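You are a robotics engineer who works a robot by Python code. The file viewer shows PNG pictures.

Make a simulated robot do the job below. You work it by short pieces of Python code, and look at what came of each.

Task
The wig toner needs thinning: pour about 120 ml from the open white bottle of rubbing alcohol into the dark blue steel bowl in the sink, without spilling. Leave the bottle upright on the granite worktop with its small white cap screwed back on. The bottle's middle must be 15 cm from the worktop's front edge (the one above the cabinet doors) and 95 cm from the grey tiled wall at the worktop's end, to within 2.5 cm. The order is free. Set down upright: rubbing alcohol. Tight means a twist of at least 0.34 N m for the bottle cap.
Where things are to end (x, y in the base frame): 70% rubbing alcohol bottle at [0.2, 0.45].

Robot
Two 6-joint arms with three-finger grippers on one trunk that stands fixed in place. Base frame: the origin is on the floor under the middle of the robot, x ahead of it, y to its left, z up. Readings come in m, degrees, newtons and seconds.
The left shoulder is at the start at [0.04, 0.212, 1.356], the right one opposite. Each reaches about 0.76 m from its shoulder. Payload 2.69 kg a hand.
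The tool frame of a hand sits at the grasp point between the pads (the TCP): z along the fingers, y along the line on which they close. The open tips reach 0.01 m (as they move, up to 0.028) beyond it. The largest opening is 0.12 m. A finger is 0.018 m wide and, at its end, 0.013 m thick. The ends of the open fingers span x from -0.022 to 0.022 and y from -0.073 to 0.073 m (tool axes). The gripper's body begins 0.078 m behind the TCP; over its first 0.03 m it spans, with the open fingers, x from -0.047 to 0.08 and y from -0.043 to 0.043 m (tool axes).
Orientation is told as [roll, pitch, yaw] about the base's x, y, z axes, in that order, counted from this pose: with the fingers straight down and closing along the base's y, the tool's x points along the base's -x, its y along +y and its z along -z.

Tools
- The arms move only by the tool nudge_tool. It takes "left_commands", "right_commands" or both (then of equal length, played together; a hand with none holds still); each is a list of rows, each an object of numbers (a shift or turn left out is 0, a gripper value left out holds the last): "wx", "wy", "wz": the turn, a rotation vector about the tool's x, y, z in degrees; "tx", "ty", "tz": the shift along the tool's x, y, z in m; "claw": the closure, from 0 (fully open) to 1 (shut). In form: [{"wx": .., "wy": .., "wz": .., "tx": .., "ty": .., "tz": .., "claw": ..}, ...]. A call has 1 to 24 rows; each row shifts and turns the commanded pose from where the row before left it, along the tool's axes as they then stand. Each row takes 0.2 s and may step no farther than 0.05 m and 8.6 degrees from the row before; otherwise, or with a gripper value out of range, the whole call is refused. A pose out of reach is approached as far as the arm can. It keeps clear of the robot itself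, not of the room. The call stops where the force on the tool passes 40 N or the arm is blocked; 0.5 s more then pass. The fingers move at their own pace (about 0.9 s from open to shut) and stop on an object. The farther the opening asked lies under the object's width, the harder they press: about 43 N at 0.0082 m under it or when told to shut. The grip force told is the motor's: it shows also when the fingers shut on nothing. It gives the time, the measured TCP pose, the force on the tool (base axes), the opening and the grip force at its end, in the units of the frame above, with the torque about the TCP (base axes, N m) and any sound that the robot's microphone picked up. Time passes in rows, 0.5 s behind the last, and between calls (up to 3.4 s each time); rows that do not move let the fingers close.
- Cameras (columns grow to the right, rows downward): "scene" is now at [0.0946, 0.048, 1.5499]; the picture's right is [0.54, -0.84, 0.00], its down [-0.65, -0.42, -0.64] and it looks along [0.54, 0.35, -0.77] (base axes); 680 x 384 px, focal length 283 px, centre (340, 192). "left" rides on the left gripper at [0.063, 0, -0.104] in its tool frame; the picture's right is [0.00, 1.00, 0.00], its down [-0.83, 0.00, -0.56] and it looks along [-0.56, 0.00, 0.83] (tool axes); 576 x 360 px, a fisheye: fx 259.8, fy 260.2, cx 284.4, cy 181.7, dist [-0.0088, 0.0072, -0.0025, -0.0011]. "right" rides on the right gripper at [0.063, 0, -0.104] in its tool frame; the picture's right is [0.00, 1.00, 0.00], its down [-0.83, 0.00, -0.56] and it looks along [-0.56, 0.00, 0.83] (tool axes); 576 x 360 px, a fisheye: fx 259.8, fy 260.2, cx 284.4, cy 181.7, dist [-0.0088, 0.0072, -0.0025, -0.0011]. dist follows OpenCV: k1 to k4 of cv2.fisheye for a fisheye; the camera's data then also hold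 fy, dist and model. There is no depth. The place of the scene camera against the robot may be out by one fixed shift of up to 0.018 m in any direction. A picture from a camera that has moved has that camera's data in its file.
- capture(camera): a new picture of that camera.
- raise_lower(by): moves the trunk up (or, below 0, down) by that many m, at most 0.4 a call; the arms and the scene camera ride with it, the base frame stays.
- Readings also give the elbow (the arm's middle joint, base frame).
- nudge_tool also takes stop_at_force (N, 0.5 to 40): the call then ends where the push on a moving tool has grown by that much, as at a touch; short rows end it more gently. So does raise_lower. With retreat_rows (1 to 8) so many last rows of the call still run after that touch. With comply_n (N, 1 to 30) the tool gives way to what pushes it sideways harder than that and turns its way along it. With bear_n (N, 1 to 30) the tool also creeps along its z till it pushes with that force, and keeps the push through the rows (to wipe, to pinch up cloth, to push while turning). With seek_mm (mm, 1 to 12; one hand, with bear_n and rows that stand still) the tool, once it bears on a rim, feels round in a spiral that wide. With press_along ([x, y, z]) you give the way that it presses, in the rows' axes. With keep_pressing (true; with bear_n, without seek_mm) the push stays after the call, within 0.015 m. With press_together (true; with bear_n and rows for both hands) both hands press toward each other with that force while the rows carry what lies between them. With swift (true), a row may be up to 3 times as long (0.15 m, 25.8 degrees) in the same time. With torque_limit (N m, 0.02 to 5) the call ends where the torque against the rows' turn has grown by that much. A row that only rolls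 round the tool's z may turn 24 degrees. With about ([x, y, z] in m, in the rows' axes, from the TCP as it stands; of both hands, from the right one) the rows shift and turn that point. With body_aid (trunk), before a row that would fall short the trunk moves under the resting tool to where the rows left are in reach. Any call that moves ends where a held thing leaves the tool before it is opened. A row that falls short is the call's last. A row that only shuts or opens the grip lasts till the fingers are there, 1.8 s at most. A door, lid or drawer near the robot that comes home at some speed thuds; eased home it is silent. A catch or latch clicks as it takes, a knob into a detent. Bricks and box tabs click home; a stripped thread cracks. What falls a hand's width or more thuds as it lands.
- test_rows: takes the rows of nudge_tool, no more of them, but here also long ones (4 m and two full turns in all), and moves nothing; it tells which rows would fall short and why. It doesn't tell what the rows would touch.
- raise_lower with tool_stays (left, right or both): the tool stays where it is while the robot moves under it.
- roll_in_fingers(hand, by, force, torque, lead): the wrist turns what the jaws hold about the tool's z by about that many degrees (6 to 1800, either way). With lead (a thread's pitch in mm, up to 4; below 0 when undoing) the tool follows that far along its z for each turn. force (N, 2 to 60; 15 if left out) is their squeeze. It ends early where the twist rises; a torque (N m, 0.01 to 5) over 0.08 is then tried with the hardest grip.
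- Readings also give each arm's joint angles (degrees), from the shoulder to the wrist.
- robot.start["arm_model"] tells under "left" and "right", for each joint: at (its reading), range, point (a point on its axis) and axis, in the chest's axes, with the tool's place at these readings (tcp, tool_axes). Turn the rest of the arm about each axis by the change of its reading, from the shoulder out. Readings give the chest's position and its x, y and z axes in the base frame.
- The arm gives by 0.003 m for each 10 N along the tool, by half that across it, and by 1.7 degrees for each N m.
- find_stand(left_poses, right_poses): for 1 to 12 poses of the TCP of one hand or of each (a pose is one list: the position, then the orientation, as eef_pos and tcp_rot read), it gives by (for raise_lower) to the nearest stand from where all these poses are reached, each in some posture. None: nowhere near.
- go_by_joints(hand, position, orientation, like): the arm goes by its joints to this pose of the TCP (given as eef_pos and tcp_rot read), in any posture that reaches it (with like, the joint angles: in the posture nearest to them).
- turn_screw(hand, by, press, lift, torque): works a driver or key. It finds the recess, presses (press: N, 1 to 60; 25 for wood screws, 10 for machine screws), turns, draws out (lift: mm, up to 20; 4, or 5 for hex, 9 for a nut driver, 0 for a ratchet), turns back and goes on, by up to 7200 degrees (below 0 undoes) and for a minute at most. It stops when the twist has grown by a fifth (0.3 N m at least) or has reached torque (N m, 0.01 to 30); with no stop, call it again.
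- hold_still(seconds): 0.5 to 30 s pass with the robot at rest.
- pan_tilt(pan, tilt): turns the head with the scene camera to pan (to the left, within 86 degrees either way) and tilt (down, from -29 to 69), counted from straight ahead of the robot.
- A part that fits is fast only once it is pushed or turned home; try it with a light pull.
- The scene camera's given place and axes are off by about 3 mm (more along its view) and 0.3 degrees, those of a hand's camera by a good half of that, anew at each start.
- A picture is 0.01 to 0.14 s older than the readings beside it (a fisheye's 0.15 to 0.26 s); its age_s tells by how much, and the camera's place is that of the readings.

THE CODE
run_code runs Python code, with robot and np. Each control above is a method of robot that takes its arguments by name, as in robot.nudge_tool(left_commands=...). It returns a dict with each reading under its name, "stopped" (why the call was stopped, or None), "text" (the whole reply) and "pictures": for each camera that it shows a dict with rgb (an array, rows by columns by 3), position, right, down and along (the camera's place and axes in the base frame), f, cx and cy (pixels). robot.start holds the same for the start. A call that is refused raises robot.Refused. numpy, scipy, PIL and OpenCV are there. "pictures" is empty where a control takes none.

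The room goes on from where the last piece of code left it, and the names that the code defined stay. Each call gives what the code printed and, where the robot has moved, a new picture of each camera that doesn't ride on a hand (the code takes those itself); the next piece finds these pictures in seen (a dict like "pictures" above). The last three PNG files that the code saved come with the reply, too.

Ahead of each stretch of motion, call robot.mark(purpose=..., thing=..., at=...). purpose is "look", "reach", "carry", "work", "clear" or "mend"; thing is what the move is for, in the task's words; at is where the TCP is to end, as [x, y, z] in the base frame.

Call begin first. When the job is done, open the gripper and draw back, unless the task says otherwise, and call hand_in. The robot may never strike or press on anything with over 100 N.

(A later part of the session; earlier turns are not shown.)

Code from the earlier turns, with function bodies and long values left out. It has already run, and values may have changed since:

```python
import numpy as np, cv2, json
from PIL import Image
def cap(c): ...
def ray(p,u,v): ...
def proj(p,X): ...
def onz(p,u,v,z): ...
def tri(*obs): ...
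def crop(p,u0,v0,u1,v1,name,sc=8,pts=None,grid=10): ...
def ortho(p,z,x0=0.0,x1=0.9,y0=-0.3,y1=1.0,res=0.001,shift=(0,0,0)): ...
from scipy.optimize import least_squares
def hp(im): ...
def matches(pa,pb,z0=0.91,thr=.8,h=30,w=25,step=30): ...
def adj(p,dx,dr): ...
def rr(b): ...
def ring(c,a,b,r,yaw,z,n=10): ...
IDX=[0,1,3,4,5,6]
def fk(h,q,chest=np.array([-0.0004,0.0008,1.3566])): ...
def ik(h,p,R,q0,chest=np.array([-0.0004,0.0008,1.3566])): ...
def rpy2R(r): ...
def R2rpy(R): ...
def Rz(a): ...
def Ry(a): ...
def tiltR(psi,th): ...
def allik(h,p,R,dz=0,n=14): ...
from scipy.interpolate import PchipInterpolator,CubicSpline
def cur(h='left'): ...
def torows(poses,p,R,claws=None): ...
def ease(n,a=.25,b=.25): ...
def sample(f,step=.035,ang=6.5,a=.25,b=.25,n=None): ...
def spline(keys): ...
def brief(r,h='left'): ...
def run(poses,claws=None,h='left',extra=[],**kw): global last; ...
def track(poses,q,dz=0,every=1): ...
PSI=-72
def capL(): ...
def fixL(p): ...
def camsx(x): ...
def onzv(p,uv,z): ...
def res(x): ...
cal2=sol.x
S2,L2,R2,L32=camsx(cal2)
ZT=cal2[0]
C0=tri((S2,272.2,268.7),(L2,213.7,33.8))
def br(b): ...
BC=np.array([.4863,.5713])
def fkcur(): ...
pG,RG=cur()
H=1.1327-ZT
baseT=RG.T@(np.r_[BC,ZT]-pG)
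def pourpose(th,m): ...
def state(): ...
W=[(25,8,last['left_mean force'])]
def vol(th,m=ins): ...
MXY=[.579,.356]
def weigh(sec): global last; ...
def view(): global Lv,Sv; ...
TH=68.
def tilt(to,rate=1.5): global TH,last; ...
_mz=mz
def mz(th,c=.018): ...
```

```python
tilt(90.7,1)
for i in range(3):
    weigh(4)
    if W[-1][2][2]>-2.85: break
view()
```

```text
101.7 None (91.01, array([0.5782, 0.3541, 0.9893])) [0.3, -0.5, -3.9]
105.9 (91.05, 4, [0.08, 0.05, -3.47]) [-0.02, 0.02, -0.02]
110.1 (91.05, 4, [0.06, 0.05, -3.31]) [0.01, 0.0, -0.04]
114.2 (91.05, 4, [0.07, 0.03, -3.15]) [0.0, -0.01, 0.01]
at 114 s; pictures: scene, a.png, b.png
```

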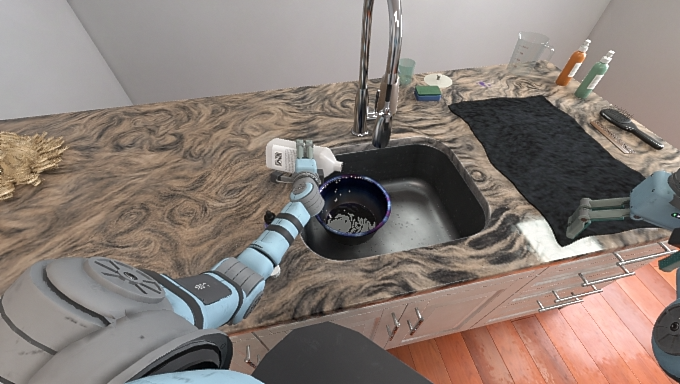

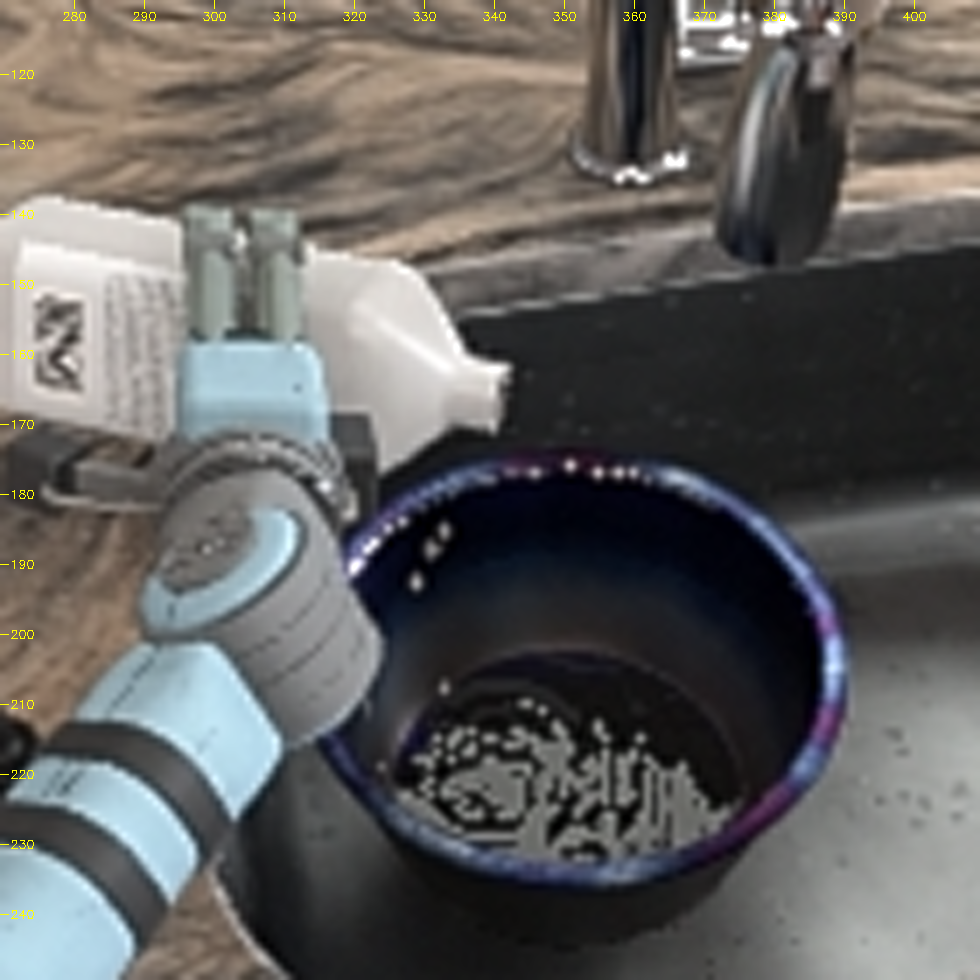

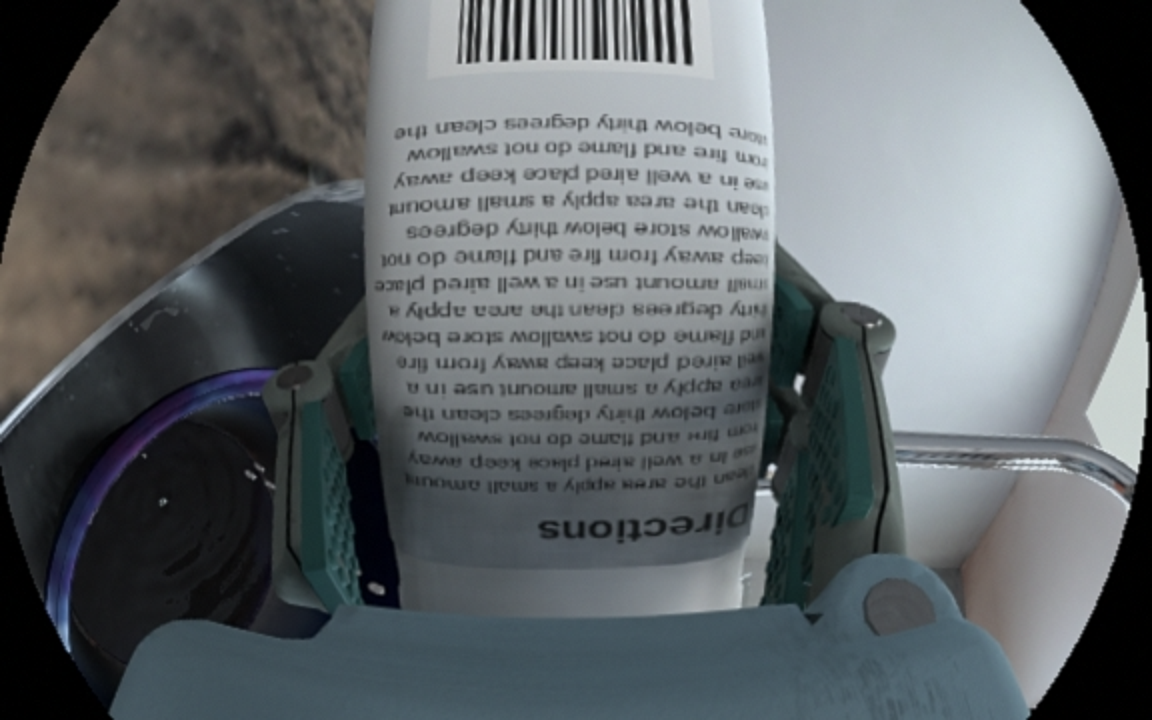

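```python
M1=np.array(MXY);M2=np.array([.585,.337])
ths=np.linspace(TH,93.2,5);poses=[pourpose(t,list(M1+(M2-M1)*s_)+[mz(t)]) for t,s_ in zip(ths,[0,.17,.5,.83,1])]
last=robot.nudge_tool(left_commands=torows(poses[1:],*poses[0]));TH=93.2;MXY=list(M2);print(last['time'],last['stopped'],state())
weigh(2);Sa=cap('scene');weigh(2);Sb=cap('scene')
tilt(80,4.5)
weigh(30);view()
Image.fromarray(np.hstack([cv2.resize(p['rgb'][130:250,290:400],None,fx=6,fy=6,interpolation=cv2.INTER_CUBIC) for p in(Sa,Sb)])).save('c.png')
```

```text
119.3 None (93.41, array([0.5834, 0.3368, 0.9874]))
121.4 (93.31, 2, [0.01, -0.07, -2.83]) [-0.02, -0.01, 0.03]
123.6 (93.31, 2, [0.12, -0.17, -2.81]) [-0.03, 0.01, 0.0]
125.0 None (79.99, array([0.5833, 0.3349, 1.0194])) [-0.2, 0.1, -2.0]
155.1 (80.08, 30, [-0.03, -0.01, -2.73]) [-0.08, -0.03, -0.01]
at 155 s; pictures: scene, a.png, b.png, c.png
```

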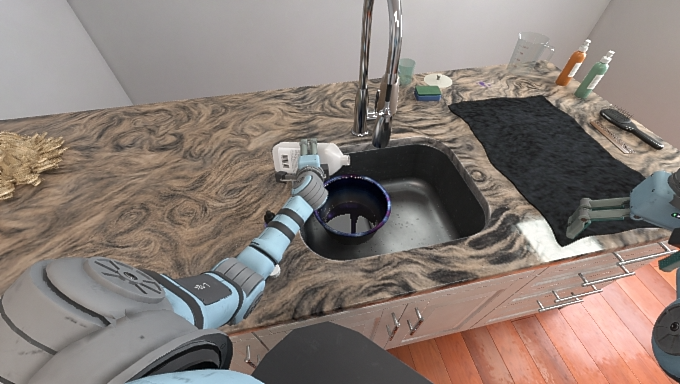

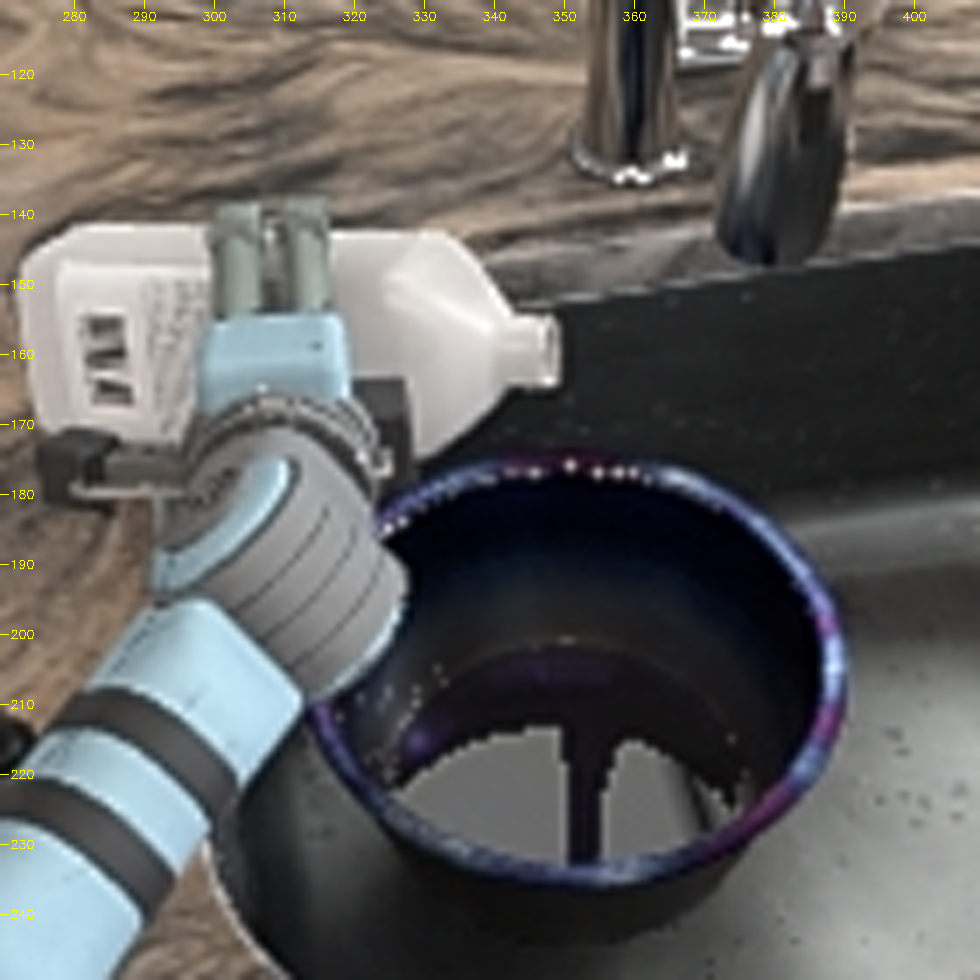

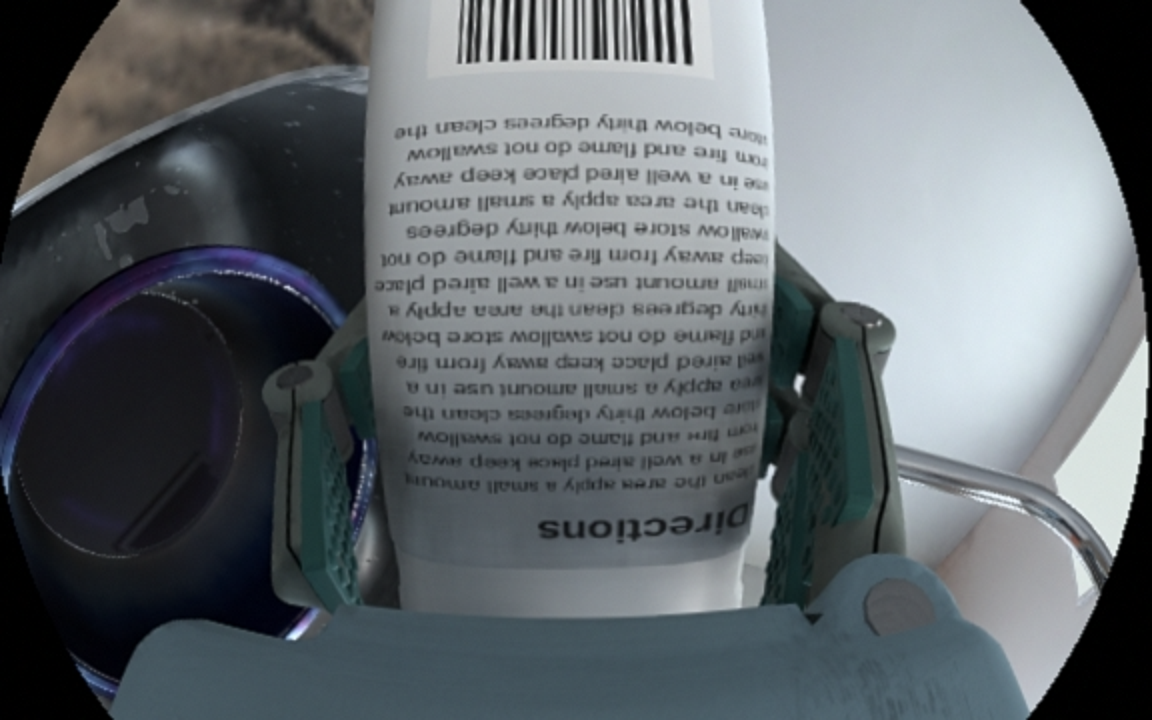

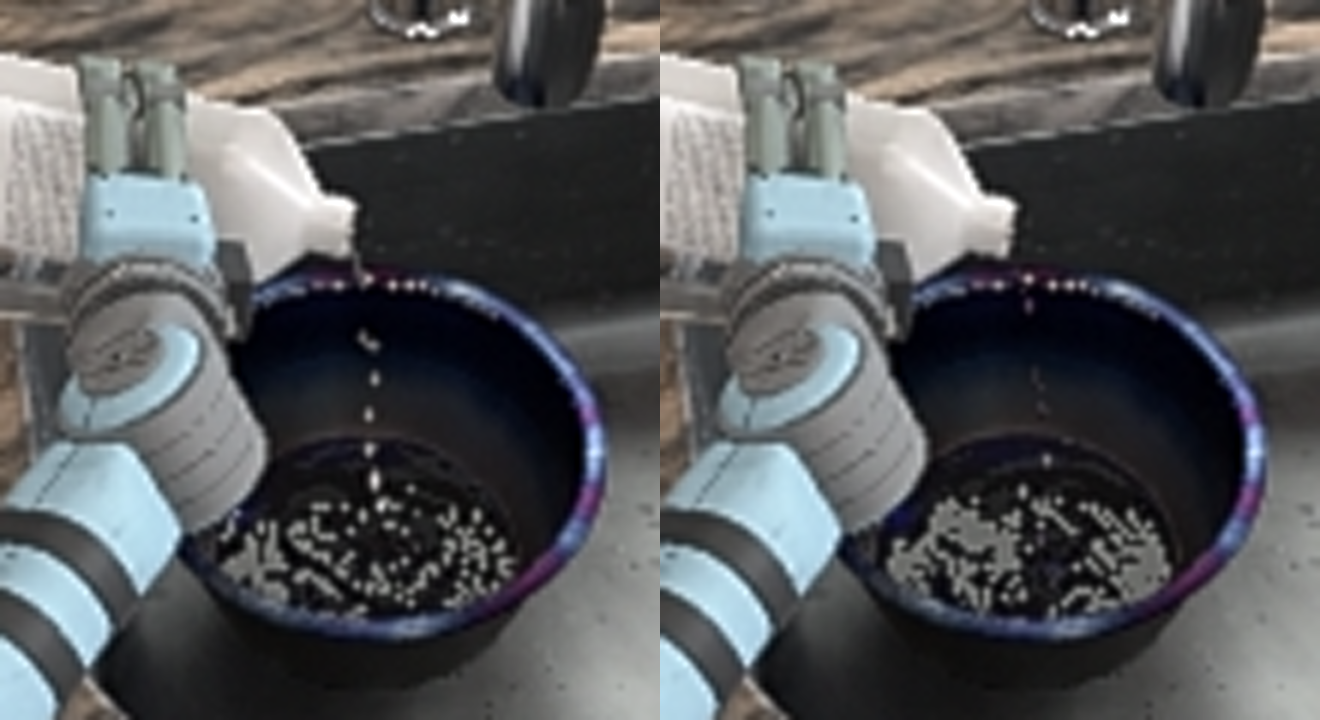

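```python
crop(Lv,0,50,190,200,'c.png',6)
robot.mark(purpose='look',thing='grey tiled wall and worktop front edge',at=[float(v) for v in cur()[0]])
last=robot.pan_tilt(pan=72,tilt=43);brief(last)
S5=cap('scene');print({k:v for k,v in S5.items() if k!='rgb'})
crop(S5,0,0,680,384,'a.png',2,proj(S5,[[.2,.45,ZT]]),50)
```

```text
t 156.5 stopped None
{'eef_pos': [0.5475, 0.4402, 0.9995], 'tcp_rot': [66.3, -1.3, -51.2], 'ft_force': [-0.1, -0.3, -2.3], 'torque': [-0.05, -0.05, -0.02], 'width': 0.0789, 'finger_force': 42.1, 'joint angles': [17.1, 16.1, 0.0, 77.2, -33.0, -44.2, -34.1], 'elbow': [0.1503, 0.2958, 1.0963], 'trunk travel left (down, up)': [-0.483, 0.015], 'chest position': [0.001, -0.0001, 1.3558], 'head pan, tilt': [72.0, 43.0]}
{'position': array([0.0506, 0.0919, 1.5614]), 'right': array([ 0.9513, -0.3082, -0.0005]), 'down': array([-0.2108, -0.6493, -0.7307]), 'along': array([ 0.2249,  0.6953, -0.6827]), 'f': 282.7, 'cx': 340.0, 'cy': 192.0, 'age_s': 0.033}
at 157 s; pictures: scene, c.png, a.png
```

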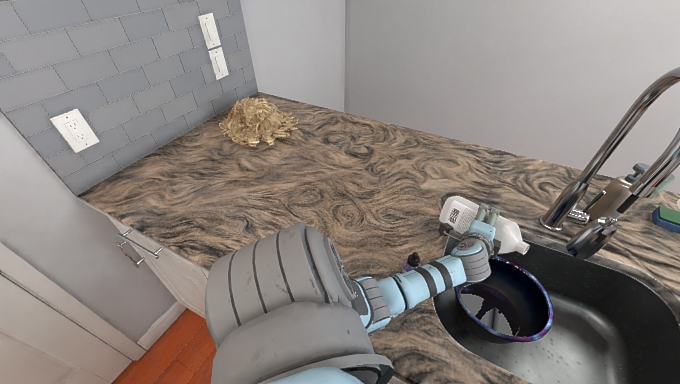

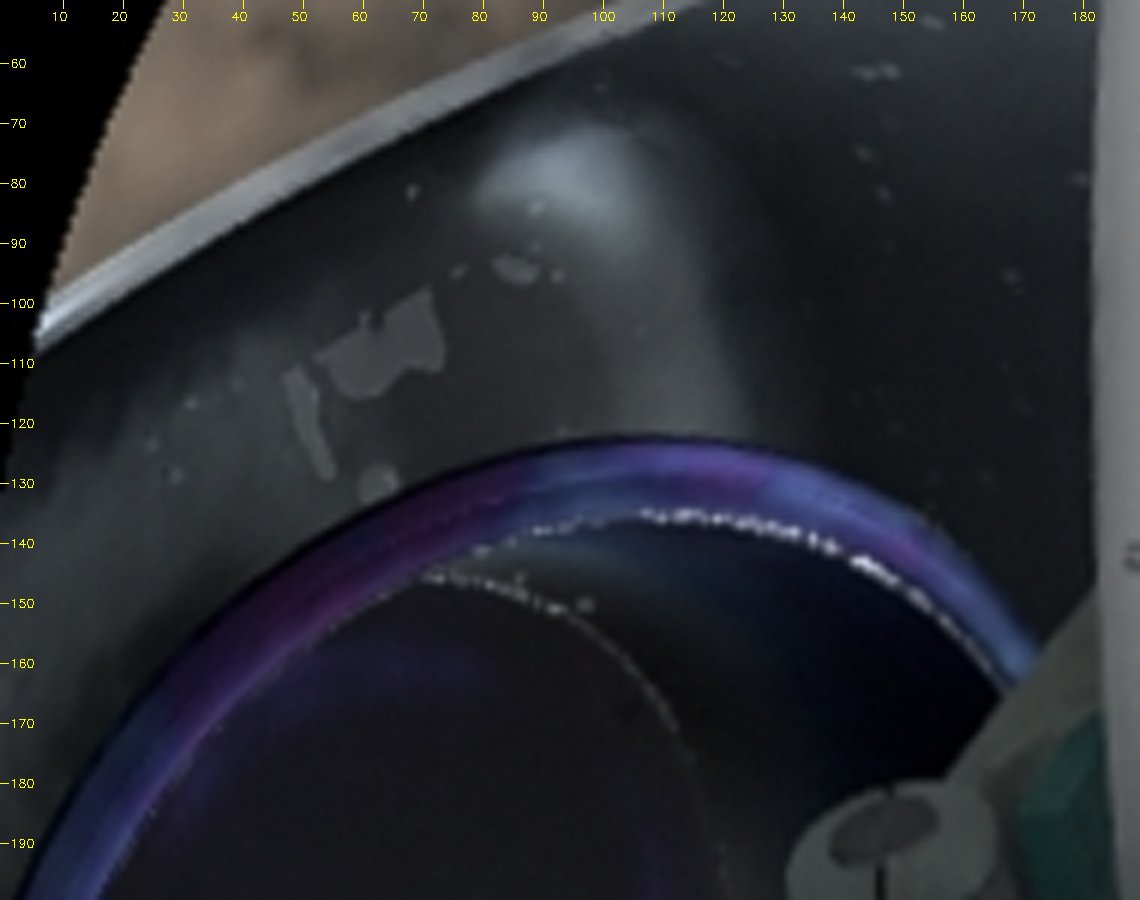

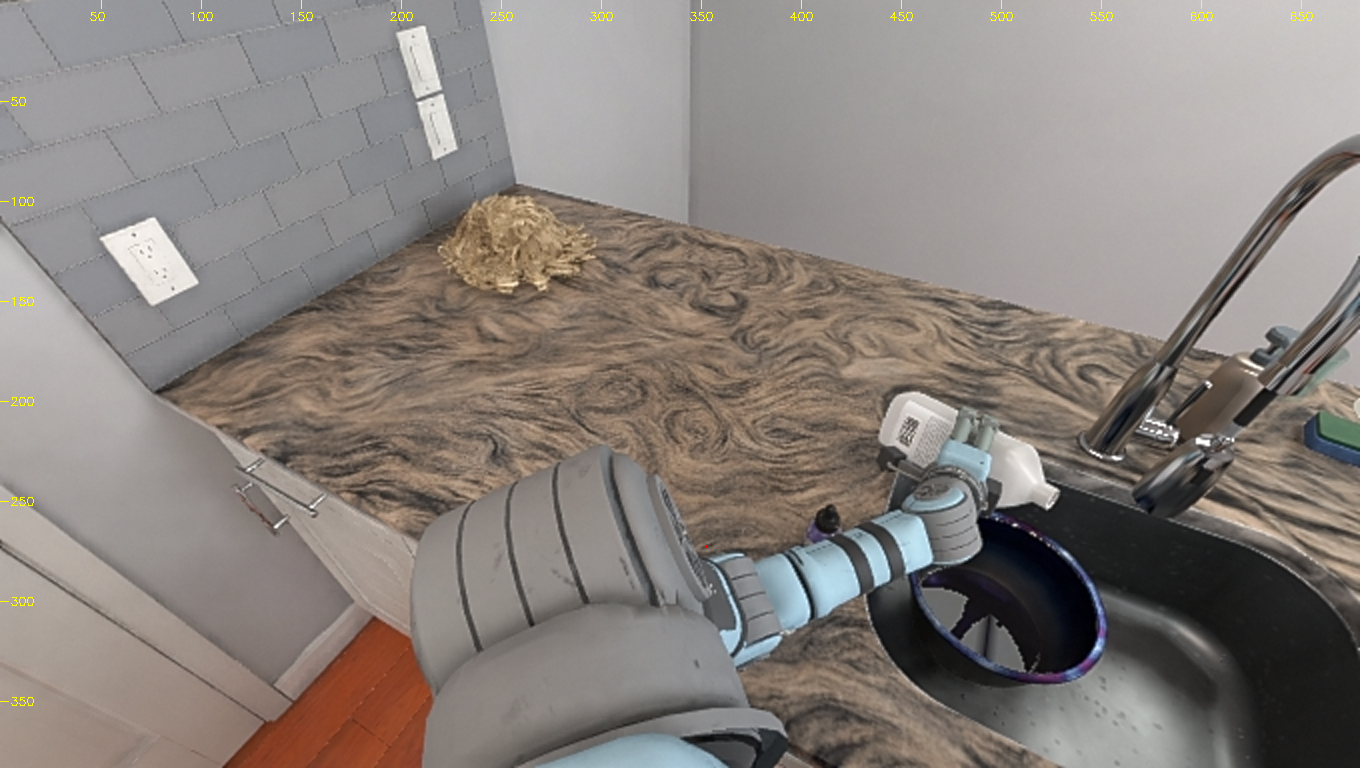

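```python
def register(p,ref=None,dx0=None,sx=.004,sr=.006,thr=.8):
    dx0=cal2[1:4] if dx0 is None else dx0
    p1=adj(p,dx0,np.zeros(3));mm=matches(S2,p1,ZT,thr)+matches(L2,p1,ZT,thr)
    X=np.array([m[2] for m in mm]);U=np.array([m[1] for m in mm])
    f=lambda x:np.r_[((proj(adj(p1,x[:3],x[3:]),X)-U)/.5).ravel(),x[:3]/sx,x[3:]/sr]
    s=least_squares(f,np.zeros(6),loss='soft_l1',x_scale=.01);print('reg',len(mm),s.x,np.median(np.abs(s.fun)))
    return adj(p1,s.x[:3],s.x[3:])
S52=register(S5)
wall=np.array([onz(S52,u,v,ZT) for u,v in[(78,195.5),(150,154),(200,125),(258,91.5)]]);print(wall)
edge=np.array([onz(S52,u,v,ZT) for u,v in[(79,196.5),(150,237),(205,268)]]+[onz(S2,u,v,ZT) for u,v in[(229,334),(440,287.5),(640,244)]]+[onz(L2,u,v,ZT) for u,v in[(150,30),(100,120)]]);print(edge,edge[:,0]+edge[:,1])
c=edge[:,:2].mean(0);d=np.linalg.svd(edge[:,:2]-c)[2][0];d*=np.sign(d[0]);n=np.array([-d[1],d[0]])
print(d,wall[:,:2]@d);T=d*((wall[:3,:2]@d).mean()+.95)+n*(c@n+.15);print('target',T)
EDGE=(n,c@n);WALL=(d,(wall[:3,:2]@d).mean())
ln=[np.r_[n*EDGE[1]+d*t,ZT] for t in np.arange(-1.2,0,.03)]+[np.r_[d*WALL[1]+n*t,ZT] for t in np.arange(.3,1.3,.03)]
crop(S52,60,80,280,280,'a.png',5,proj(S52,ln))
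```

```text
reg 618 [-0.005   0.0025  0.0045 -0.0019  0.0036  0.0071] 0.18892838051496597
[[-0.5818  1.0124  0.9181]
 [-0.3901  1.2005  0.9181]
 [-0.2102  1.3788  0.9181]
 [ 0.0771  1.6618  0.9181]]
[[-0.5769  1.0058  0.9181]
 [-0.3216  0.7466  0.9181]
 [-0.1658  0.5896  0.9181]
 [ 0.1001  0.3228  0.9181]
 [ 0.4339 -0.0093  0.9181]
 [ 0.8205 -0.3957  0.9181]
 [ 0.2261  0.2025  0.9181]
 [ 0.4046  0.024   0.9181]] [0.4289 0.425  0.4238 0.4229 0.4247 0.4247 0.4286 0.4287]
[ 0.7068 -0.7074] [-1.1274 -1.1249 -1.1239 -1.1211]
target [0.1951 0.4429]
at 157 s; pictures: a.png
```

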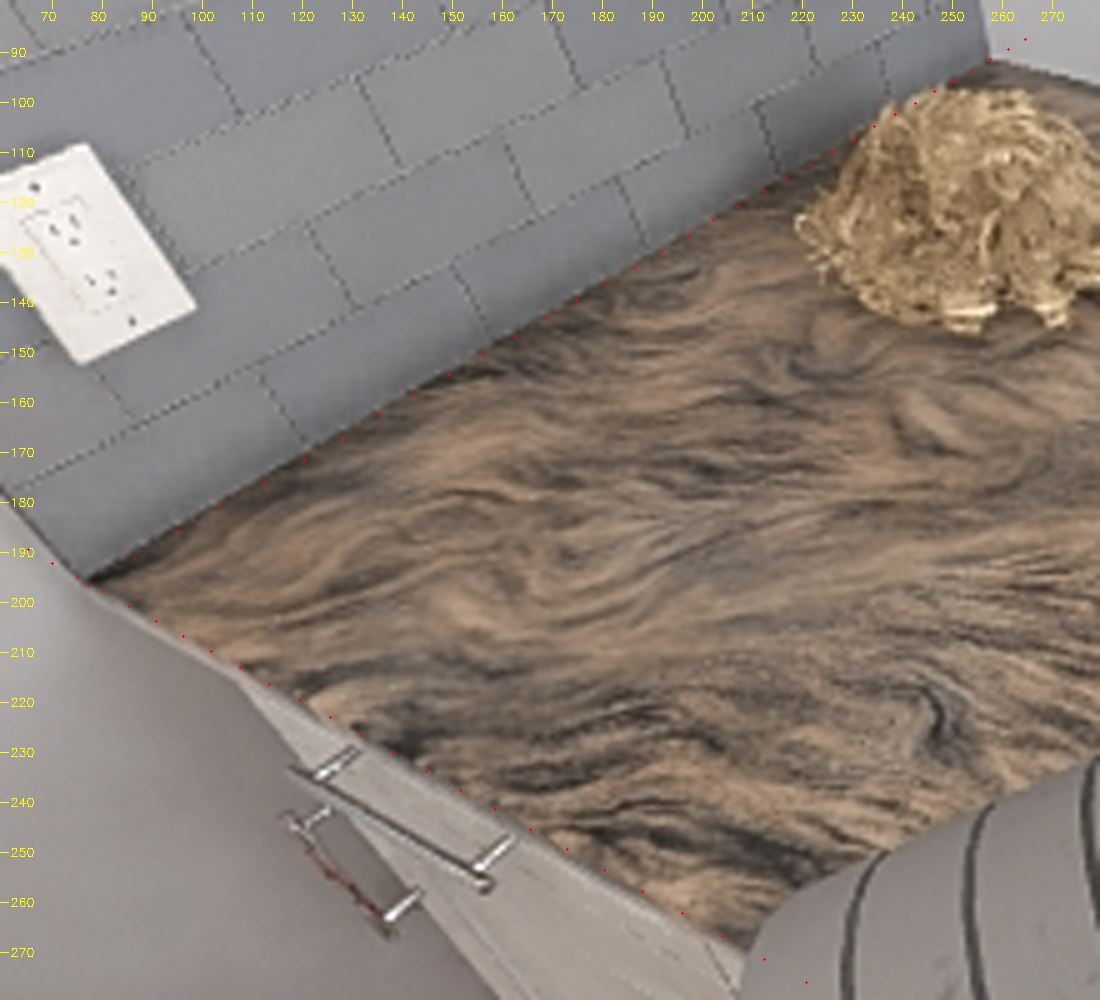

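```python
def box(x0,x1,y0,y1,z0,z1,s=.012):
    g=np.meshgrid(*[np.linspace(a,b,max(2,int((b-a)/s)+1)) for a,b in((x0,x1),(y0,y1),(z0,z1))]);return np.c_[g[0].ravel(),g[1].ravel(),g[2].ravel()]
def handpts(w):
    tip=np.interp(w,[0,.04,.08,.12],[.028,.027,.021,.01])
    return np.vstack([box(-.055,.05,-.047,.047,-.16,-.078),box(.05,.105,-.025,.025,-.135,-.085),box(-.05,.05,-.05,.05,-.27,-.16),
      box(-.022,.022,w/2,w/2+.016,-.045,tip,.006),box(-.01,.01,-w/2-.016,-w/2,-.045,tip,.006)])
def dcyl(X,c,r,z1): return np.hypot(np.maximum(np.linalg.norm(X[:,:2]-c,axis=1)-r,0),np.maximum(X[:,2]-z1,0)).min()
DROP=np.array([.343,.4165]);CAPC=C0[0][:2]
Bfull=(np.vstack([ring(BC,.04,.04,.018,-.055,z) for z in np.linspace(ZT,ZT+.17,12)]+[ring(BC,.012,.012,.012,0,ZT+H)])-pG)@RG
TG=np.array([.199,.448]);YP=62
def upose(xy,zb,yaw,th=0):
    R=Rz(yaw+3.5)@tiltR(PSI,th)@RG;return (np.r_[xy,zb]-Rz(yaw+3.5)@RG@baseT,R)
keys=[cur(),upose([.51,.405],ZT+.05,10,38),upose([.43,.34],ZT+.06,28,5),upose([.335,.312],ZT+.05,45),upose([.25,.355],ZT+.045,56),upose(TG+[.004,-.008],ZT+.025,YP),upose(TG,ZT+.008,YP)]
path=sample(spline(keys),step=.032,ang=7.5,a=.15,b=.2);print(len(path))
q=track(path,last['left_joint angles'],every=2);qplace=q
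for p,R in path[::2]:
    X=p+np.vstack([handpts(.079),Bfull])@R.T
    print(round(dcyl(X,DROP,.021,.997),3),round(dcyl(X,CAPC,.017,.934),3),round(dcyl(X,np.array([.674,.285]),.025,1.4),3),round(X[:,2].min()-ZT,3))
print(robot.test_rows(left_commands=torows(path[1::2]+[path[-1]],*cur()))['text'])
```

```text
26
0 [0.547 0.44  1.002] [ 17.  16.  78. -32. -45. -34.] 0.0 el [0.15 0.29 1.1 ] wr [0.39 0.32 1.09] cam [0.41 0.44 1.05]
2 [0.544 0.437 1.018] [ 17.  17.  83. -26. -49. -32.] 0.0 el [0.15 0.3  1.1 ] wr [0.39 0.32 1.11] cam [0.41 0.44 1.05]
4 [0.534 0.427 1.045] [ 15.  20.  93. -17. -58. -25.] 0.0 el [0.14 0.31 1.1 ] wr [0.37 0.32 1.15] cam [0.39 0.42 1.07]
6 [0.518 0.412 1.064] [ 13.  22. 103. -11. -64. -13.] 0.0 el [0.13 0.32 1.1 ] wr [0.35 0.31 1.17] cam [0.38 0.4  1.07]
8 [0.499 0.395 1.073] [  9.  22. 110. -10. -67.   1.] 0.0 el [0.11 0.32 1.09] wr [0.33 0.3  1.18] cam [0.36 0.37 1.07]
10 [0.471 0.367 1.077] [  3.  17. 119. -17. -68.  15.] 0.0 el [0.08 0.3  1.08] wr [0.3  0.27 1.18] cam [0.34 0.33 1.06]
12 [0.433 0.341 1.08 ] [ -5.  10. 127. -25. -66.  27.] 0.0 el [0.04 0.26 1.07] wr [0.26 0.24 1.17] cam [0.31 0.28 1.05]
14 [0.377 0.319 1.074] [-14.  -8. 133. -44. -60.  31.] 0.0 el [-0.    0.17  1.07] wr [0.22 0.19 1.16] cam [0.27 0.23 1.04]
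16 [0.317 0.314 1.068] [-25. -21. 137. -58. -52.  39.] 0.0 el [-0.05  0.11  1.1 ] wr [0.18 0.16 1.15] cam [0.22 0.21 1.03]
18 [0.263 0.343 1.066] [-33. -16. 141. -61. -56.  49.] 0.0 el [-0.09  0.13  1.1 ] wr [0.14 0.18 1.15] cam [0.18 0.23 1.03]
20 [0.225 0.391 1.059] [-38.   2. 143. -58. -70.  64.] 0.0 el [-0.12  0.22  1.11] wr [0.12 0.22 1.14] cam [0.15 0.27 1.02]
22 [0.206 0.433 1.048] [-42.  19. 140. -52. -79.  79.] 0.0 el [-0.13  0.31  1.13] wr [0.11 0.25 1.13] cam [0.14 0.31 1.01]
24 [0.199 0.446 1.03 ] [-44.  22. 136. -52. -78.  85.] 0.0 el [-0.13  0.32  1.14] wr [0.1  0.27 1.11] cam [0.13 0.32 0.99]
25 [0.199 0.447 1.028] [-44.  22. 135. -52. -78.  86.] 0.0 el [-0.13  0.32  1.14] wr [0.1  0.27 1.11] cam [0.13 0.32 0.99]
0.038 0.13 0.07 0.019
0.042 0.145 0.071 0.025
0.044 0.162 0.079 0.035
0.041 0.15 0.094 0.042
0.043 0.133 0.106 0.044
0.043 0.119 0.128 0.049
0.04 0.099 0.167 0.056
0.034 0.069 0.219 0.053
0.037 0.033 0.276 0.049
0.045 0.036 0.331 0.046
0.05 0.024 0.376 0.04
0.069 0.044 0.407 0.028
0.07 0.056 0.418 0.011
left hand would fall short: row 8, 9, 10 (row 8: the arm would meet the robot's body; short by 0.033 m and 6.0 degrees; another posture of the arm reaches the last pose; with body_aid the robot looks for a place from which the rows are in reach)
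at 157 s; pictures: scene
```

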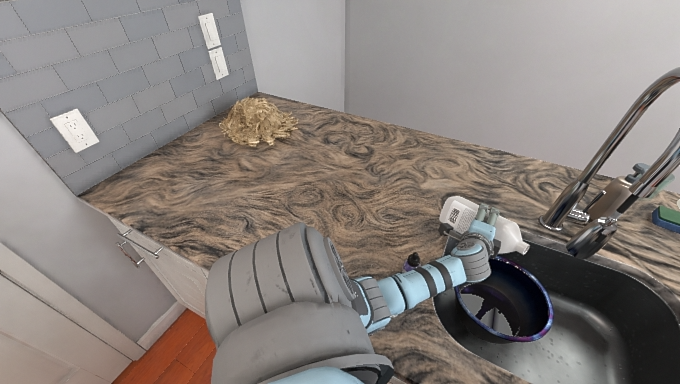

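```python
keys=[cur(),upose([.52,.455],ZT+.06,6,40),upose([.44,.505],ZT+.078,24,4),upose([.335,.525],ZT+.078,45),upose([.24,.49],ZT+.05,58),upose(TG+[.005,.006],ZT+.025,YP),upose(TG,ZT+.008,YP)]
path=sample(spline(keys),step=.032,ang=7.5,a=.15,b=.2,n=24);print(len(path))
q=track(path,last['left_joint angles'],every=2);qplace=q
for p,R in path:
    X=p+np.vstack([handpts(.079),Bfull])@R.T
    print(round(dcyl(X,DROP,.021,.997),3),round(dcyl(X,CAPC,.017,.934),3),round(dcyl(X,np.array([.674,.285]),.025,1.4),3),round(X[:,2].min()-ZT,3),end=' | ')
rows=torows(path,*cur());print(max(np.linalg.norm([r_['wx'],r_['wy'],r_['wz']]) for r_ in rows),max(np.linalg.norm([r_['tx'],r_['ty'],r_['tz']]) for r_ in rows))
print(robot.test_rows(left_commands=rows)['text'])
# the way on from the placed bottle to the cap
pp,Rp=upose(TG,ZT,YP);f2=Rz(YP)[:,0]
for YC in(75,90):
  k2=[(pp,Rp),(pp-f2*.04+[0,0,.005],rpy2R([0,-64,YP])),(pp-f2*.07+[0.003,0,-.005],rpy2R([0,-50,YP])),(np.r_[CAPC+[-.045,.01],.985],rpy2R([0,-22,(YP+YC)/2])),(np.r_[CAPC,.975],rpy2R([0,0,YC]))]
  p2=sample(spline(k2));track(p2,qplace,every=2)
  print([round(dcyl(p+handpts(.11)@R.T,TG,.046,1.13),3) for p,R in p2])
  print(robot.test_rows(left_commands=torows(path[3::4]+p2[1::2],*cur()))['text'])
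```

```text
24
0 [0.547 0.44  1.002] [ 17.  16.  78. -32. -45. -34.] 0.0 el [0.15 0.29 1.1 ] wr [0.39 0.32 1.09] cam [0.41 0.44 1.05]
2 [0.545 0.441 1.024] [ 17.  19.  84. -23. -50. -33.] 0.0 el [0.15 0.31 1.1 ] wr [0.39 0.32 1.12] cam [0.41 0.44 1.06]
4 [0.535 0.446 1.057] [ 16.  25.  94.  -9. -58. -24.] 0.0 el [0.14 0.34 1.11] wr [0.37 0.34 1.16] cam [0.39 0.45 1.08]
6 [0.521 0.454 1.078] [ 13.  34. 100.   3. -60. -10.] 0.0 el [0.12 0.38 1.13] wr [0.35 0.37 1.19] cam [0.38 0.45 1.09]
8 [0.501 0.468 1.089] [  6.  41. 105.   6. -57.  11.] 0.0 el [0.09 0.41 1.14] wr [0.33 0.38 1.19] cam [0.36 0.45 1.08]
10 [0.47  0.49  1.096] [ -4.  53. 109.   4. -51.  40.] 0.0 el [0.05 0.45 1.18] wr [0.29 0.4  1.19] cam [0.33 0.45 1.07]
12 [0.427 0.508 1.098] [-20.  66. 115.  -7. -51.  79.] 0.0 el [0.02 0.48 1.23] wr [0.25 0.41 1.18] cam [0.3  0.45 1.06]
14 [0.364 0.522 1.098] [-39.  80. 124. -15. -70. 110.] 0.0 el [0.03 0.5  1.3 ] wr [0.21 0.39 1.18] cam [0.26 0.43 1.06]
16 [0.301 0.518 1.093] [-52.  87. 133. -17. -89. 126.] 0.0 el [0.04 0.51 1.32] wr [0.17 0.36 1.18] cam [0.21 0.41 1.06]
18 [0.246 0.493 1.072] [-44.  54. 138. -31. -91. 100.] 0.0 el [-0.06  0.45  1.21] wr [0.13 0.32 1.16] cam [0.17 0.38 1.04]
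20 [0.21  0.46  1.052] [-44.  32. 139. -45. -85.  87.] 0.0 el [-0.11  0.37  1.16] wr [0.11 0.28 1.13] cam [0.14 0.34 1.02]
22 [0.2   0.448 1.031] [-44.  23. 136. -51. -79.  86.] 0.0 el [-0.13  0.33  1.14] wr [0.1  0.27 1.11] cam [0.13 0.33 1.  ]
23 [0.199 0.447 1.028] [-44.  22. 135. -52. -78.  86.] 0.0 el [-0.13  0.32  1.14] wr [0.1  0.27 1.11] cam [0.13 0.32 0.99]
0.038 0.131 0.071 0.02 | 0.042 0.139 0.071 0.023 | 0.048 0.151 0.074 0.029 | 0.054 0.165 0.081 0.037 | 0.058 0.178 0.092 0.044 | 0.06 0.18 0.106 0.05 | 0.058 0.178 0.121 0.054 | 0.052 0.17 0.134 0.056 | 0.046 0.163 0.152 0.059 | 0.041 0.156 0.175 0.063 | 0.039 0.15 0.201 0.068 | 0.037 0.144 0.225 0.073 | 0.036 0.136 0.248 0.075 | 0.039 0.129 0.277 0.076 | 0.039 0.123 0.306 0.077 | 0.039 0.119 0.334 0.078 | 0.043 0.11 0.357 0.073 | 0.051 0.098 0.376 0.064 | 0.063 0.088 0.393 0.053 | 0.073 0.08 0.406 0.042 | 0.072 0.066 0.413 0.032 | 0.071 0.059 0.417 0.02 | 0.07 0.058 0.418 0.011 | 0.07 0.057 0.419 0.008 | 7.532351978018304 0.03213744660983431
left hand would fall short: row 16, 17 (row 16: the arm can't take that pose from this posture; short by 0.028 m and 5.0 degrees; another posture of the arm reaches the last pose; with body_aid the robot looks for a place from which the rows are in reach)
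0 [0.197 0.444 1.02 ] [-44.  20. 134. -53. -76.  86.] 0.0 el [-0.13  0.31  1.14] wr [0.1  0.26 1.1 ] cam [0.13 0.32 0.99]
2 [0.182 0.415 1.025] [-46.  12. 139. -55. -74.  80.] 0.0 el [-0.15  0.27  1.14] wr [0.09 0.24 1.12] cam [0.12 0.29 1.  ]
4 [0.17  0.39  1.017] [-46.  10. 144. -45. -78.  72.] 0.0076 el [-0.15  0.26  1.14] wr [0.09 0.23 1.14] cam [0.1  0.26 1.02]
6 [0.175 0.371 1.005] [-38.  10. 144. -33. -91.  67.] 0.0195 el [-0.12  0.27  1.11] wr [0.12 0.23 1.15] cam [0.11 0.25 1.04]
8 [0.196 0.355 0.991] [ -26.   21.  144.  -11. -110.   74.] 0.0109 el [-0.06  0.32  1.1 ] wr [0.16 0.26 1.18] cam [0.14 0.24 1.05]
10 [0.217 0.345 0.982] [ -19.   34.  141.   16. -114.   90.] 0.0 el [-0.02  0.38  1.12] wr [0.19 0.28 1.19] cam [0.18 0.24 1.07]
12 [0.239 0.34  0.977] [ -13.   42.  132.   37. -109.   99.] 0.0 el [0.02 0.41 1.14] wr [0.23 0.32 1.2 ] cam [0.21 0.25 1.08]
14 [0.252 0.338 0.975] [ -10.   45.  126.   46. -106.  100.] 0.0 el [0.03 0.42 1.15] wr [0.25 0.34 1.2 ] cam [0.23 0.25 1.09]
15 [0.254 0.338 0.975] [  -9.   45.  126.   47. -106.  100.] 0.0 el [0.03 0.42 1.15] wr [0.25 0.34 1.2 ] cam [0.23 0.26 1.09]
[np.float64(0.009), np.float64(0.009), np.float64(0.011), np.float64(0.016), np.float64(0.022), np.float64(0.024), np.float64(0.023), np.float64(0.021), np.float64(0.019), np.float64(0.019), np.float64(0.015), np.float64(0.009), np.float64(0.005), np.float64(0.004), np.float64(0.004), np.float64(0.005)]
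left hand would fall short: row 4, 9, 10, 11, 12, 13, 14 (row 4: the arm can't take that pose from this posture; short by 0.012 m and 2.0 degrees; another posture of the arm reaches the last pose; with body_aid the robot looks for a place from which the rows are in reach)
0 [0.197 0.444 1.02 ] [-44.  20. 134. -53. -76.  86.] 0.0 el [-0.13  0.31  1.14] wr [0.1  0.26 1.1 ] cam [0.13 0.32 0.99]
2 [0.182 0.416 1.024] [-46.  12. 139. -55. -74.  80.] 0.0 el [-0.15  0.27  1.14] wr [0.09 0.24 1.12] cam [0.12 0.29 1.  ]
4 [0.17  0.391 1.018] [-46.   9. 144. -45. -78.  72.] 0.0068 el [-0.15  0.26  1.14] wr [0.09 0.23 1.14] cam [0.1  0.26 1.02]
6 [0.174 0.373 1.006] [-38.   9. 144. -35. -91.  68.] 0.018 el [-0.12  0.26  1.11] wr [0.12 0.23 1.15] cam [0.12 0.24 1.03]
8 [0.192 0.357 0.993] [ -26.   18.  144.  -16. -111.   74.] 0.0098 el [-0.06  0.3   1.09] wr [0.16 0.25 1.17] cam [0.15 0.23 1.05]
10 [0.212 0.347 0.984] [ -21.   32.  141.   11. -115.   95.] 0.007 el [-0.02  0.37  1.12] wr [0.19 0.28 1.19] cam [0.19 0.23 1.06]
12 [0.233 0.341 0.978] [ -13.   38.  134.   30. -114.  108.] 0.0 el [0.01 0.39 1.13] wr [0.23 0.3  1.2 ] cam [0.22 0.24 1.08]
14 [0.249 0.338 0.975] [ -10.   44.  128.   43. -108.  114.] 0.0 el [0.03 0.42 1.14] wr [0.25 0.33 1.2 ] cam [0.25 0.25 1.09]
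16 [0.254 0.338 0.975] [  -9.   45.  126.   47. -106.  115.] 0.0 el [0.03 0.42 1.15] wr [0.25 0.34 1.2 ] cam [0.25 0.25 1.09]
[np.float64(0.009), np.float64(0.009), np.float64(0.011), np.float64(0.016), np.float64(0.021), np.float64(0.024), np.float64(0.026), np.float64(0.025), np.float64(0.025), np.float64(0.025), np.float64(0.025), np.float64(0.02), np.float64(0.016), np.float64(0.013), np.float64(0.011), np.float64(0.01), np.float64(0.009)]
left hand would fall short: row 4, 9, 10, 11, 12, 13, 14 (row 4: the arm can't take that pose from this posture; short by 0.012 m and 2.0 degrees; another posture of the arm reaches the last pose; with body_aid the robot looks for a place from which the rows are in reach)
at 157 s; pictures: scene
```

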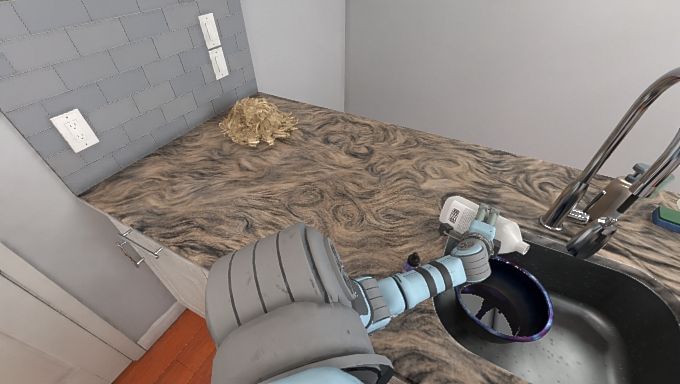

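```python
def cylpts(r,z0,z1,n=16,s=.015):
    t=np.linspace(0,2*np.pi,n,endpoint=False);return np.vstack([np.c_[r*np.cos(t),r*np.sin(t),np.full(n,z)] for z in np.arange(z0,z1+1e-6,s)])
def handpts(w):
    tip=np.interp(w,[0,.04,.08,.12],[.028,.027,.021,.01])
    return np.vstack([box(-.05,.05,-.043,.043,-.15,-.078,.02),box(.05,.105,-.025,.025,-.135,-.085,.02),cylpts(.05,-.27,-.15),
      box(-.022,.022,w/2,w/2+.016,-.045,tip,.012),box(-.01,.01,-w/2-.016,-w/2,-.045,tip,.012)])
def dbot(X,c,yaw):
    Y=(X-np.r_[c,ZT])@Rz(yaw);hw=np.interp(Y[:,2],[0,.165,.197,.3],[.04,.04,.013,.013]);rc=np.interp(Y[:,2],[0,.165,.197],[.018,.018,.013])
    d=np.hypot(np.maximum(np.abs(Y[:,0])-(hw-rc),0),np.maximum(np.abs(Y[:,1])-(hw-rc),0))-rc
    return np.where(Y[:,2]>H,np.hypot(np.maximum(d,0),Y[:,2]-H),d).min()
YP=60
keys=[cur(),upose([.52,.455],ZT+.06,10,42),upose([.445,.505],ZT+.078,38,5),upose([.335,.522],ZT+.078,64),upose([.24,.49],ZT+.045,66),upose(TG+[.005,.006],ZT+.022,YP+1),upose(TG,ZT+.008,YP)]
path=sample(spline(keys),step=.032,ang=7.5,a=.13,b=.17,n=24)
qplace=track(path,last['left_joint angles'],every=2)
print([round(float(dcyl(p+np.vstack([handpts(.079),Bfull])@R.T,DROP,.021,.997)),3) for p,R in path])
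rows=torows(path,*cur());print(max(np.linalg.norm([r_['wx'],r_['wy'],r_['wz']]) for r_ in rows),max(np.linalg.norm([r_['tx'],r_['ty'],r_['tz']]) for r_ in rows))
print(robot.test_rows(left_commands=rows)['text'])
def exitplan(qa,c,yawb,YC):
    qb,_=ik('left',np.r_[CAPC,.985],rpy2R([0,0,YC]),[-9,45,0,126,47,-106,120])
    u=np.linspace(0,1,6);ss=np.linspace(0,1,31);HP=[handpts(np.interp(s_,[0,.3,.7,1],[.12,.12,.06,.06])) for s_ in ss]
    def mk(x):
        K=np.zeros((6,7));K[0]=qa;K[-1]=qb;K[1:5,IDX]=x.reshape(4,6);return CubicSpline(u,K,bc_type='natural')
    def f(x):
        Q=mk(x)(ss);o=[];ps=[]
        for q,hp_ in zip(Q,HP):
            p,R,_=fk('left',q);X=p+hp_@R.T;ps.append(p)
            o+=[300*max(0,.02-dbot(X,c,yawb)),300*max(0,.025-dcyl(X,DROP,.021,.997)),300*max(0,ZT+.035-X[:,2].min()),max(0,4-q[1]),max(0,q[3]-141.5),max(0,-112-q[5])]
        return np.r_[o,np.diff(Q,axis=0).ravel()*.04,np.diff(ps,axis=0).ravel()*25]
    s=least_squares(f,(qa+(qb-qa)*u[1:5,None])[:,IDX].ravel(),x_scale=10,max_nfev=40,diff_step=1e-3)
    sp=mk(s.x);return sp,s.cost
pp,Rp=upose(TG,ZT,YP);qa,_=ik('left',pp,Rp,qplace)
sp,cost=exitplan(qa,TG,YP,112);print(cost)
for s_ in np.linspace(0,1,13):
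    p,R,_=fk('left',sp(s_));X=p+handpts(np.interp(s_,[0,.3,.7,1],[.12,.12,.06,.06]))@R.T;print(np.round(sp(s_)[IDX]),np.round(p,3),np.round(R2rpy(R)),round(dbot(X,TG,YP),3),round(X[:,2].min()-ZT,3))
p2=[fk('left',sp(s_))[:2] for s_ in np.linspace(0,1,12)]
print(robot.test_rows(left_commands=torows(path[1::2]+p2,*cur()))['text'])
```

```text
0 [0.547 0.44  1.003] [ 17.  16.  78. -32. -45. -34.] 0.0 el [0.15 0.29 1.1 ] wr [0.39 0.32 1.09] cam [0.41 0.44 1.05]
2 [0.543 0.442 1.029] [ 17.  19.  85. -23. -52. -31.] 0.0 el [0.15 0.31 1.1 ] wr [0.38 0.32 1.13] cam [0.4  0.44 1.06]
4 [0.532 0.447 1.062] [ 16.  25.  95. -12. -60. -21.] 0.0 el [0.14 0.33 1.11] wr [0.37 0.34 1.17] cam [0.39 0.44 1.08]
6 [0.518 0.455 1.081] [ 14.  31. 101.  -3. -64.  -6.] 0.0 el [0.13 0.36 1.12] wr [0.36 0.36 1.19] cam [0.38 0.44 1.09]
8 [0.5   0.47  1.089] [ 10.  35. 105.  -5. -64.  13.] 0.0 el [0.11 0.38 1.12] wr [0.34 0.36 1.19] cam [0.36 0.43 1.08]
10 [0.475 0.489 1.096] [  4.  40. 108.  -7. -65.  35.] 0.0 el [0.08 0.4  1.13] wr [0.32 0.37 1.19] cam [0.35 0.43 1.07]
12 [0.441 0.505 1.098] [ -3.  45. 113. -10. -68.  58.] 0.0 el [0.06 0.42 1.15] wr [0.29 0.37 1.19] cam [0.33 0.42 1.07]
14 [0.382 0.517 1.098] [ -9.  45. 120. -19. -82.  70.] 0.0 el [0.04 0.42 1.15] wr [0.26 0.35 1.18] cam [0.3  0.41 1.06]
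16 [0.317 0.52  1.096] [-17.  47. 128. -23. -95.  81.] 0.0 el [0.01 0.43 1.16] wr [0.23 0.34 1.18] cam [0.26 0.39 1.06]
18 [0.259 0.5   1.074] [-30.  44. 135. -31. -96.  88.] 0.0 el [-0.04  0.42  1.16] wr [0.17 0.31 1.16] cam [0.2  0.37 1.04]
20 [0.215 0.466 1.052] [-41.  32. 138. -44. -87.  87.] 0.0 el [-0.1   0.37  1.15] wr [0.12 0.28 1.13] cam [0.15 0.34 1.02]
22 [0.2   0.448 1.031] [-45.  24. 136. -51. -78.  87.] 0.0 el [-0.13  0.33  1.15] wr [0.1  0.27 1.11] cam [0.13 0.33 1.  ]
23 [0.199 0.447 1.028] [-46.  24. 135. -52. -76.  88.] 0.0 el [-0.13  0.33  1.15] wr [0.1  0.27 1.11] cam [0.13 0.33 0.99]
[0.038, 0.042, 0.05, 0.054, 0.058, 0.059, 0.055, 0.049, 0.044, 0.041, 0.038, 0.037, 0.037, 0.036, 0.035, 0.037, 0.037, 0.042, 0.052, 0.067, 0.071, 0.071, 0.07, 0.07]
7.651023887663275 0.03264382555946269
every row is in reach
1.325133742359736
[-45.  23. 133. -52. -75.  88.] [0.199 0.447 1.02 ] [ -0. -68.  60.] 0.02 0.036
[-45.  24. 137. -41. -80.  86.] [0.19  0.432 1.002] [ -3. -58.  65.] 0.019 0.04
[-43.  25. 140. -29. -88.  84.] [0.182 0.414 0.987] [ -3. -48.  67.] 0.02 0.044
[-38.  27. 142. -18. -97.  84.] [0.177 0.396 0.976] [ -0. -39.  69.] 0.022 0.035
[ -32.   29.  142.   -6. -107.   86.] [0.179 0.382 0.972] [  2. -30.  71.] 0.023 0.035
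[ -27.   34.  141.    6. -112.   91.] [0.188 0.37  0.974] [  3. -24.  72.] 0.02 0.035
[ -25.   40.  141.   19. -109.   98.] [0.201 0.355 0.977] [  0. -18.  72.] 0.02 0.035
[ -24.   46.  142.   30. -104.  105.] [0.208 0.341 0.982] [ -3. -12.  73.] 0.022 0.035
[ -23.   49.  141.   36. -103.  113.] [0.213 0.334 0.986] [-4. -8. 78.] 0.024 0.039
[ -21.   50.  140.   39. -104.  120.] [0.219 0.337 0.989] [-4. -7. 85.] 0.023 0.041
[ -17.   49.  137.   41. -106.  126.] [0.228 0.341 0.989] [-4. -6. 94.] 0.02 0.042
[ -13.   48.  132.   45. -106.  133.] [0.24  0.341 0.987] [ -2.  -3. 103.] 0.02 0.041
[  -9.   47.  127.   49. -107.  139.] [0.254 0.338 0.985] [  0.   0. 112.] 0.024 0.043
every row is in reach
at 157 s; pictures: scene
```

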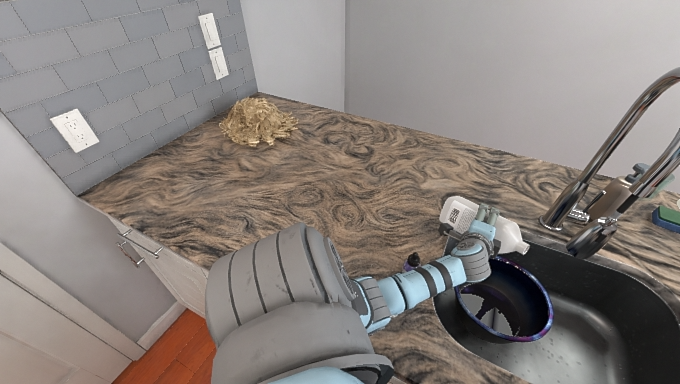

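```python
robot.mark(purpose='carry',thing='bottle of rubbing alcohol',at=[float(v) for v in pp])
run(path);print(state())
if not last['stopped']:
    dn=sample(spline([cur(),(pp-[0,0,.003],Rp)]),n=6,a=0,b=.6)
    run(dn,stop_at_force=3.5);print(state(),cur()[0]+cur()[1]@baseT)
    weigh(1)
Lv=capL();Image.fromarray(Lv['rgb']).resize((1152,720)).save('b.png')
```

```text
t 161.6 stopped None
{'eef_pos': [0.1989, 0.4487, 1.0286], 'tcp_rot': [-0.4, -68.4, 60.6], 'ft_force': [-0.2, -0.5, -2.7], 'torque': [-0.01, -0.02, -0.01], 'width': 0.0789, 'finger_force': 42.0, 'joint angles': [-45.8, 23.9, 0.0, 134.8, -52.3, -76.3, 88.5], 'elbow': [-0.1287, 0.3336, 1.1481], "left joints allow a turn about the tool's z of": [260.0, -80.0], 'trunk travel left (down, up)': [-0.483, 0.015], 'chest position': [0.0007, -0.0001, 1.3558], 'head pan, tilt': [72.1, 43.0]}
(0.52, array([0.1982, 0.4489, 1.1417]))
t 163.2 stopped stopped in row 5 (left hand): the force on the tool changed by as much as was asked; the commanded pose now lies on the row's line, as far along as the tool got
{'eef_pos': [0.2004, 0.4477, 1.0195], 'tcp_rot': [-0.5, -67.9, 60.1], 'ft_force': [-0.1, 0.6, -2.3], 'torque': [0.03, -0.01, 0.02], 'width': 0.0789, 'finger_force': 42.0, 'joint angles': [-45.7, 23.3, 0.0, 133.2, -52.3, -74.6, 89.1], 'elbow': [-0.1327, 0.327, 1.1477], "left joints allow a turn about the tool's z of": [260.0, -80.0], 'trunk travel left (down, up)': [-0.483, 0.015], 'chest position': [0.0007, 0.0002, 1.3558], 'head pan, tilt': [72.1, 43.0], 'stopped in row 5 (left hand)': "the force on the tool changed by as much as was asked; the commanded pose now lies on the row's line, as far along as the tool got"}
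(0.19, array([0.2001, 0.4488, 1.1326])) [0.2007 0.4484 0.918 ]
164.2 (0.23, 1, [-0.34, 0.1, -2.72]) [0.04, 0.02, 0.03]
at 164 s; pictures: scene, b.png
```

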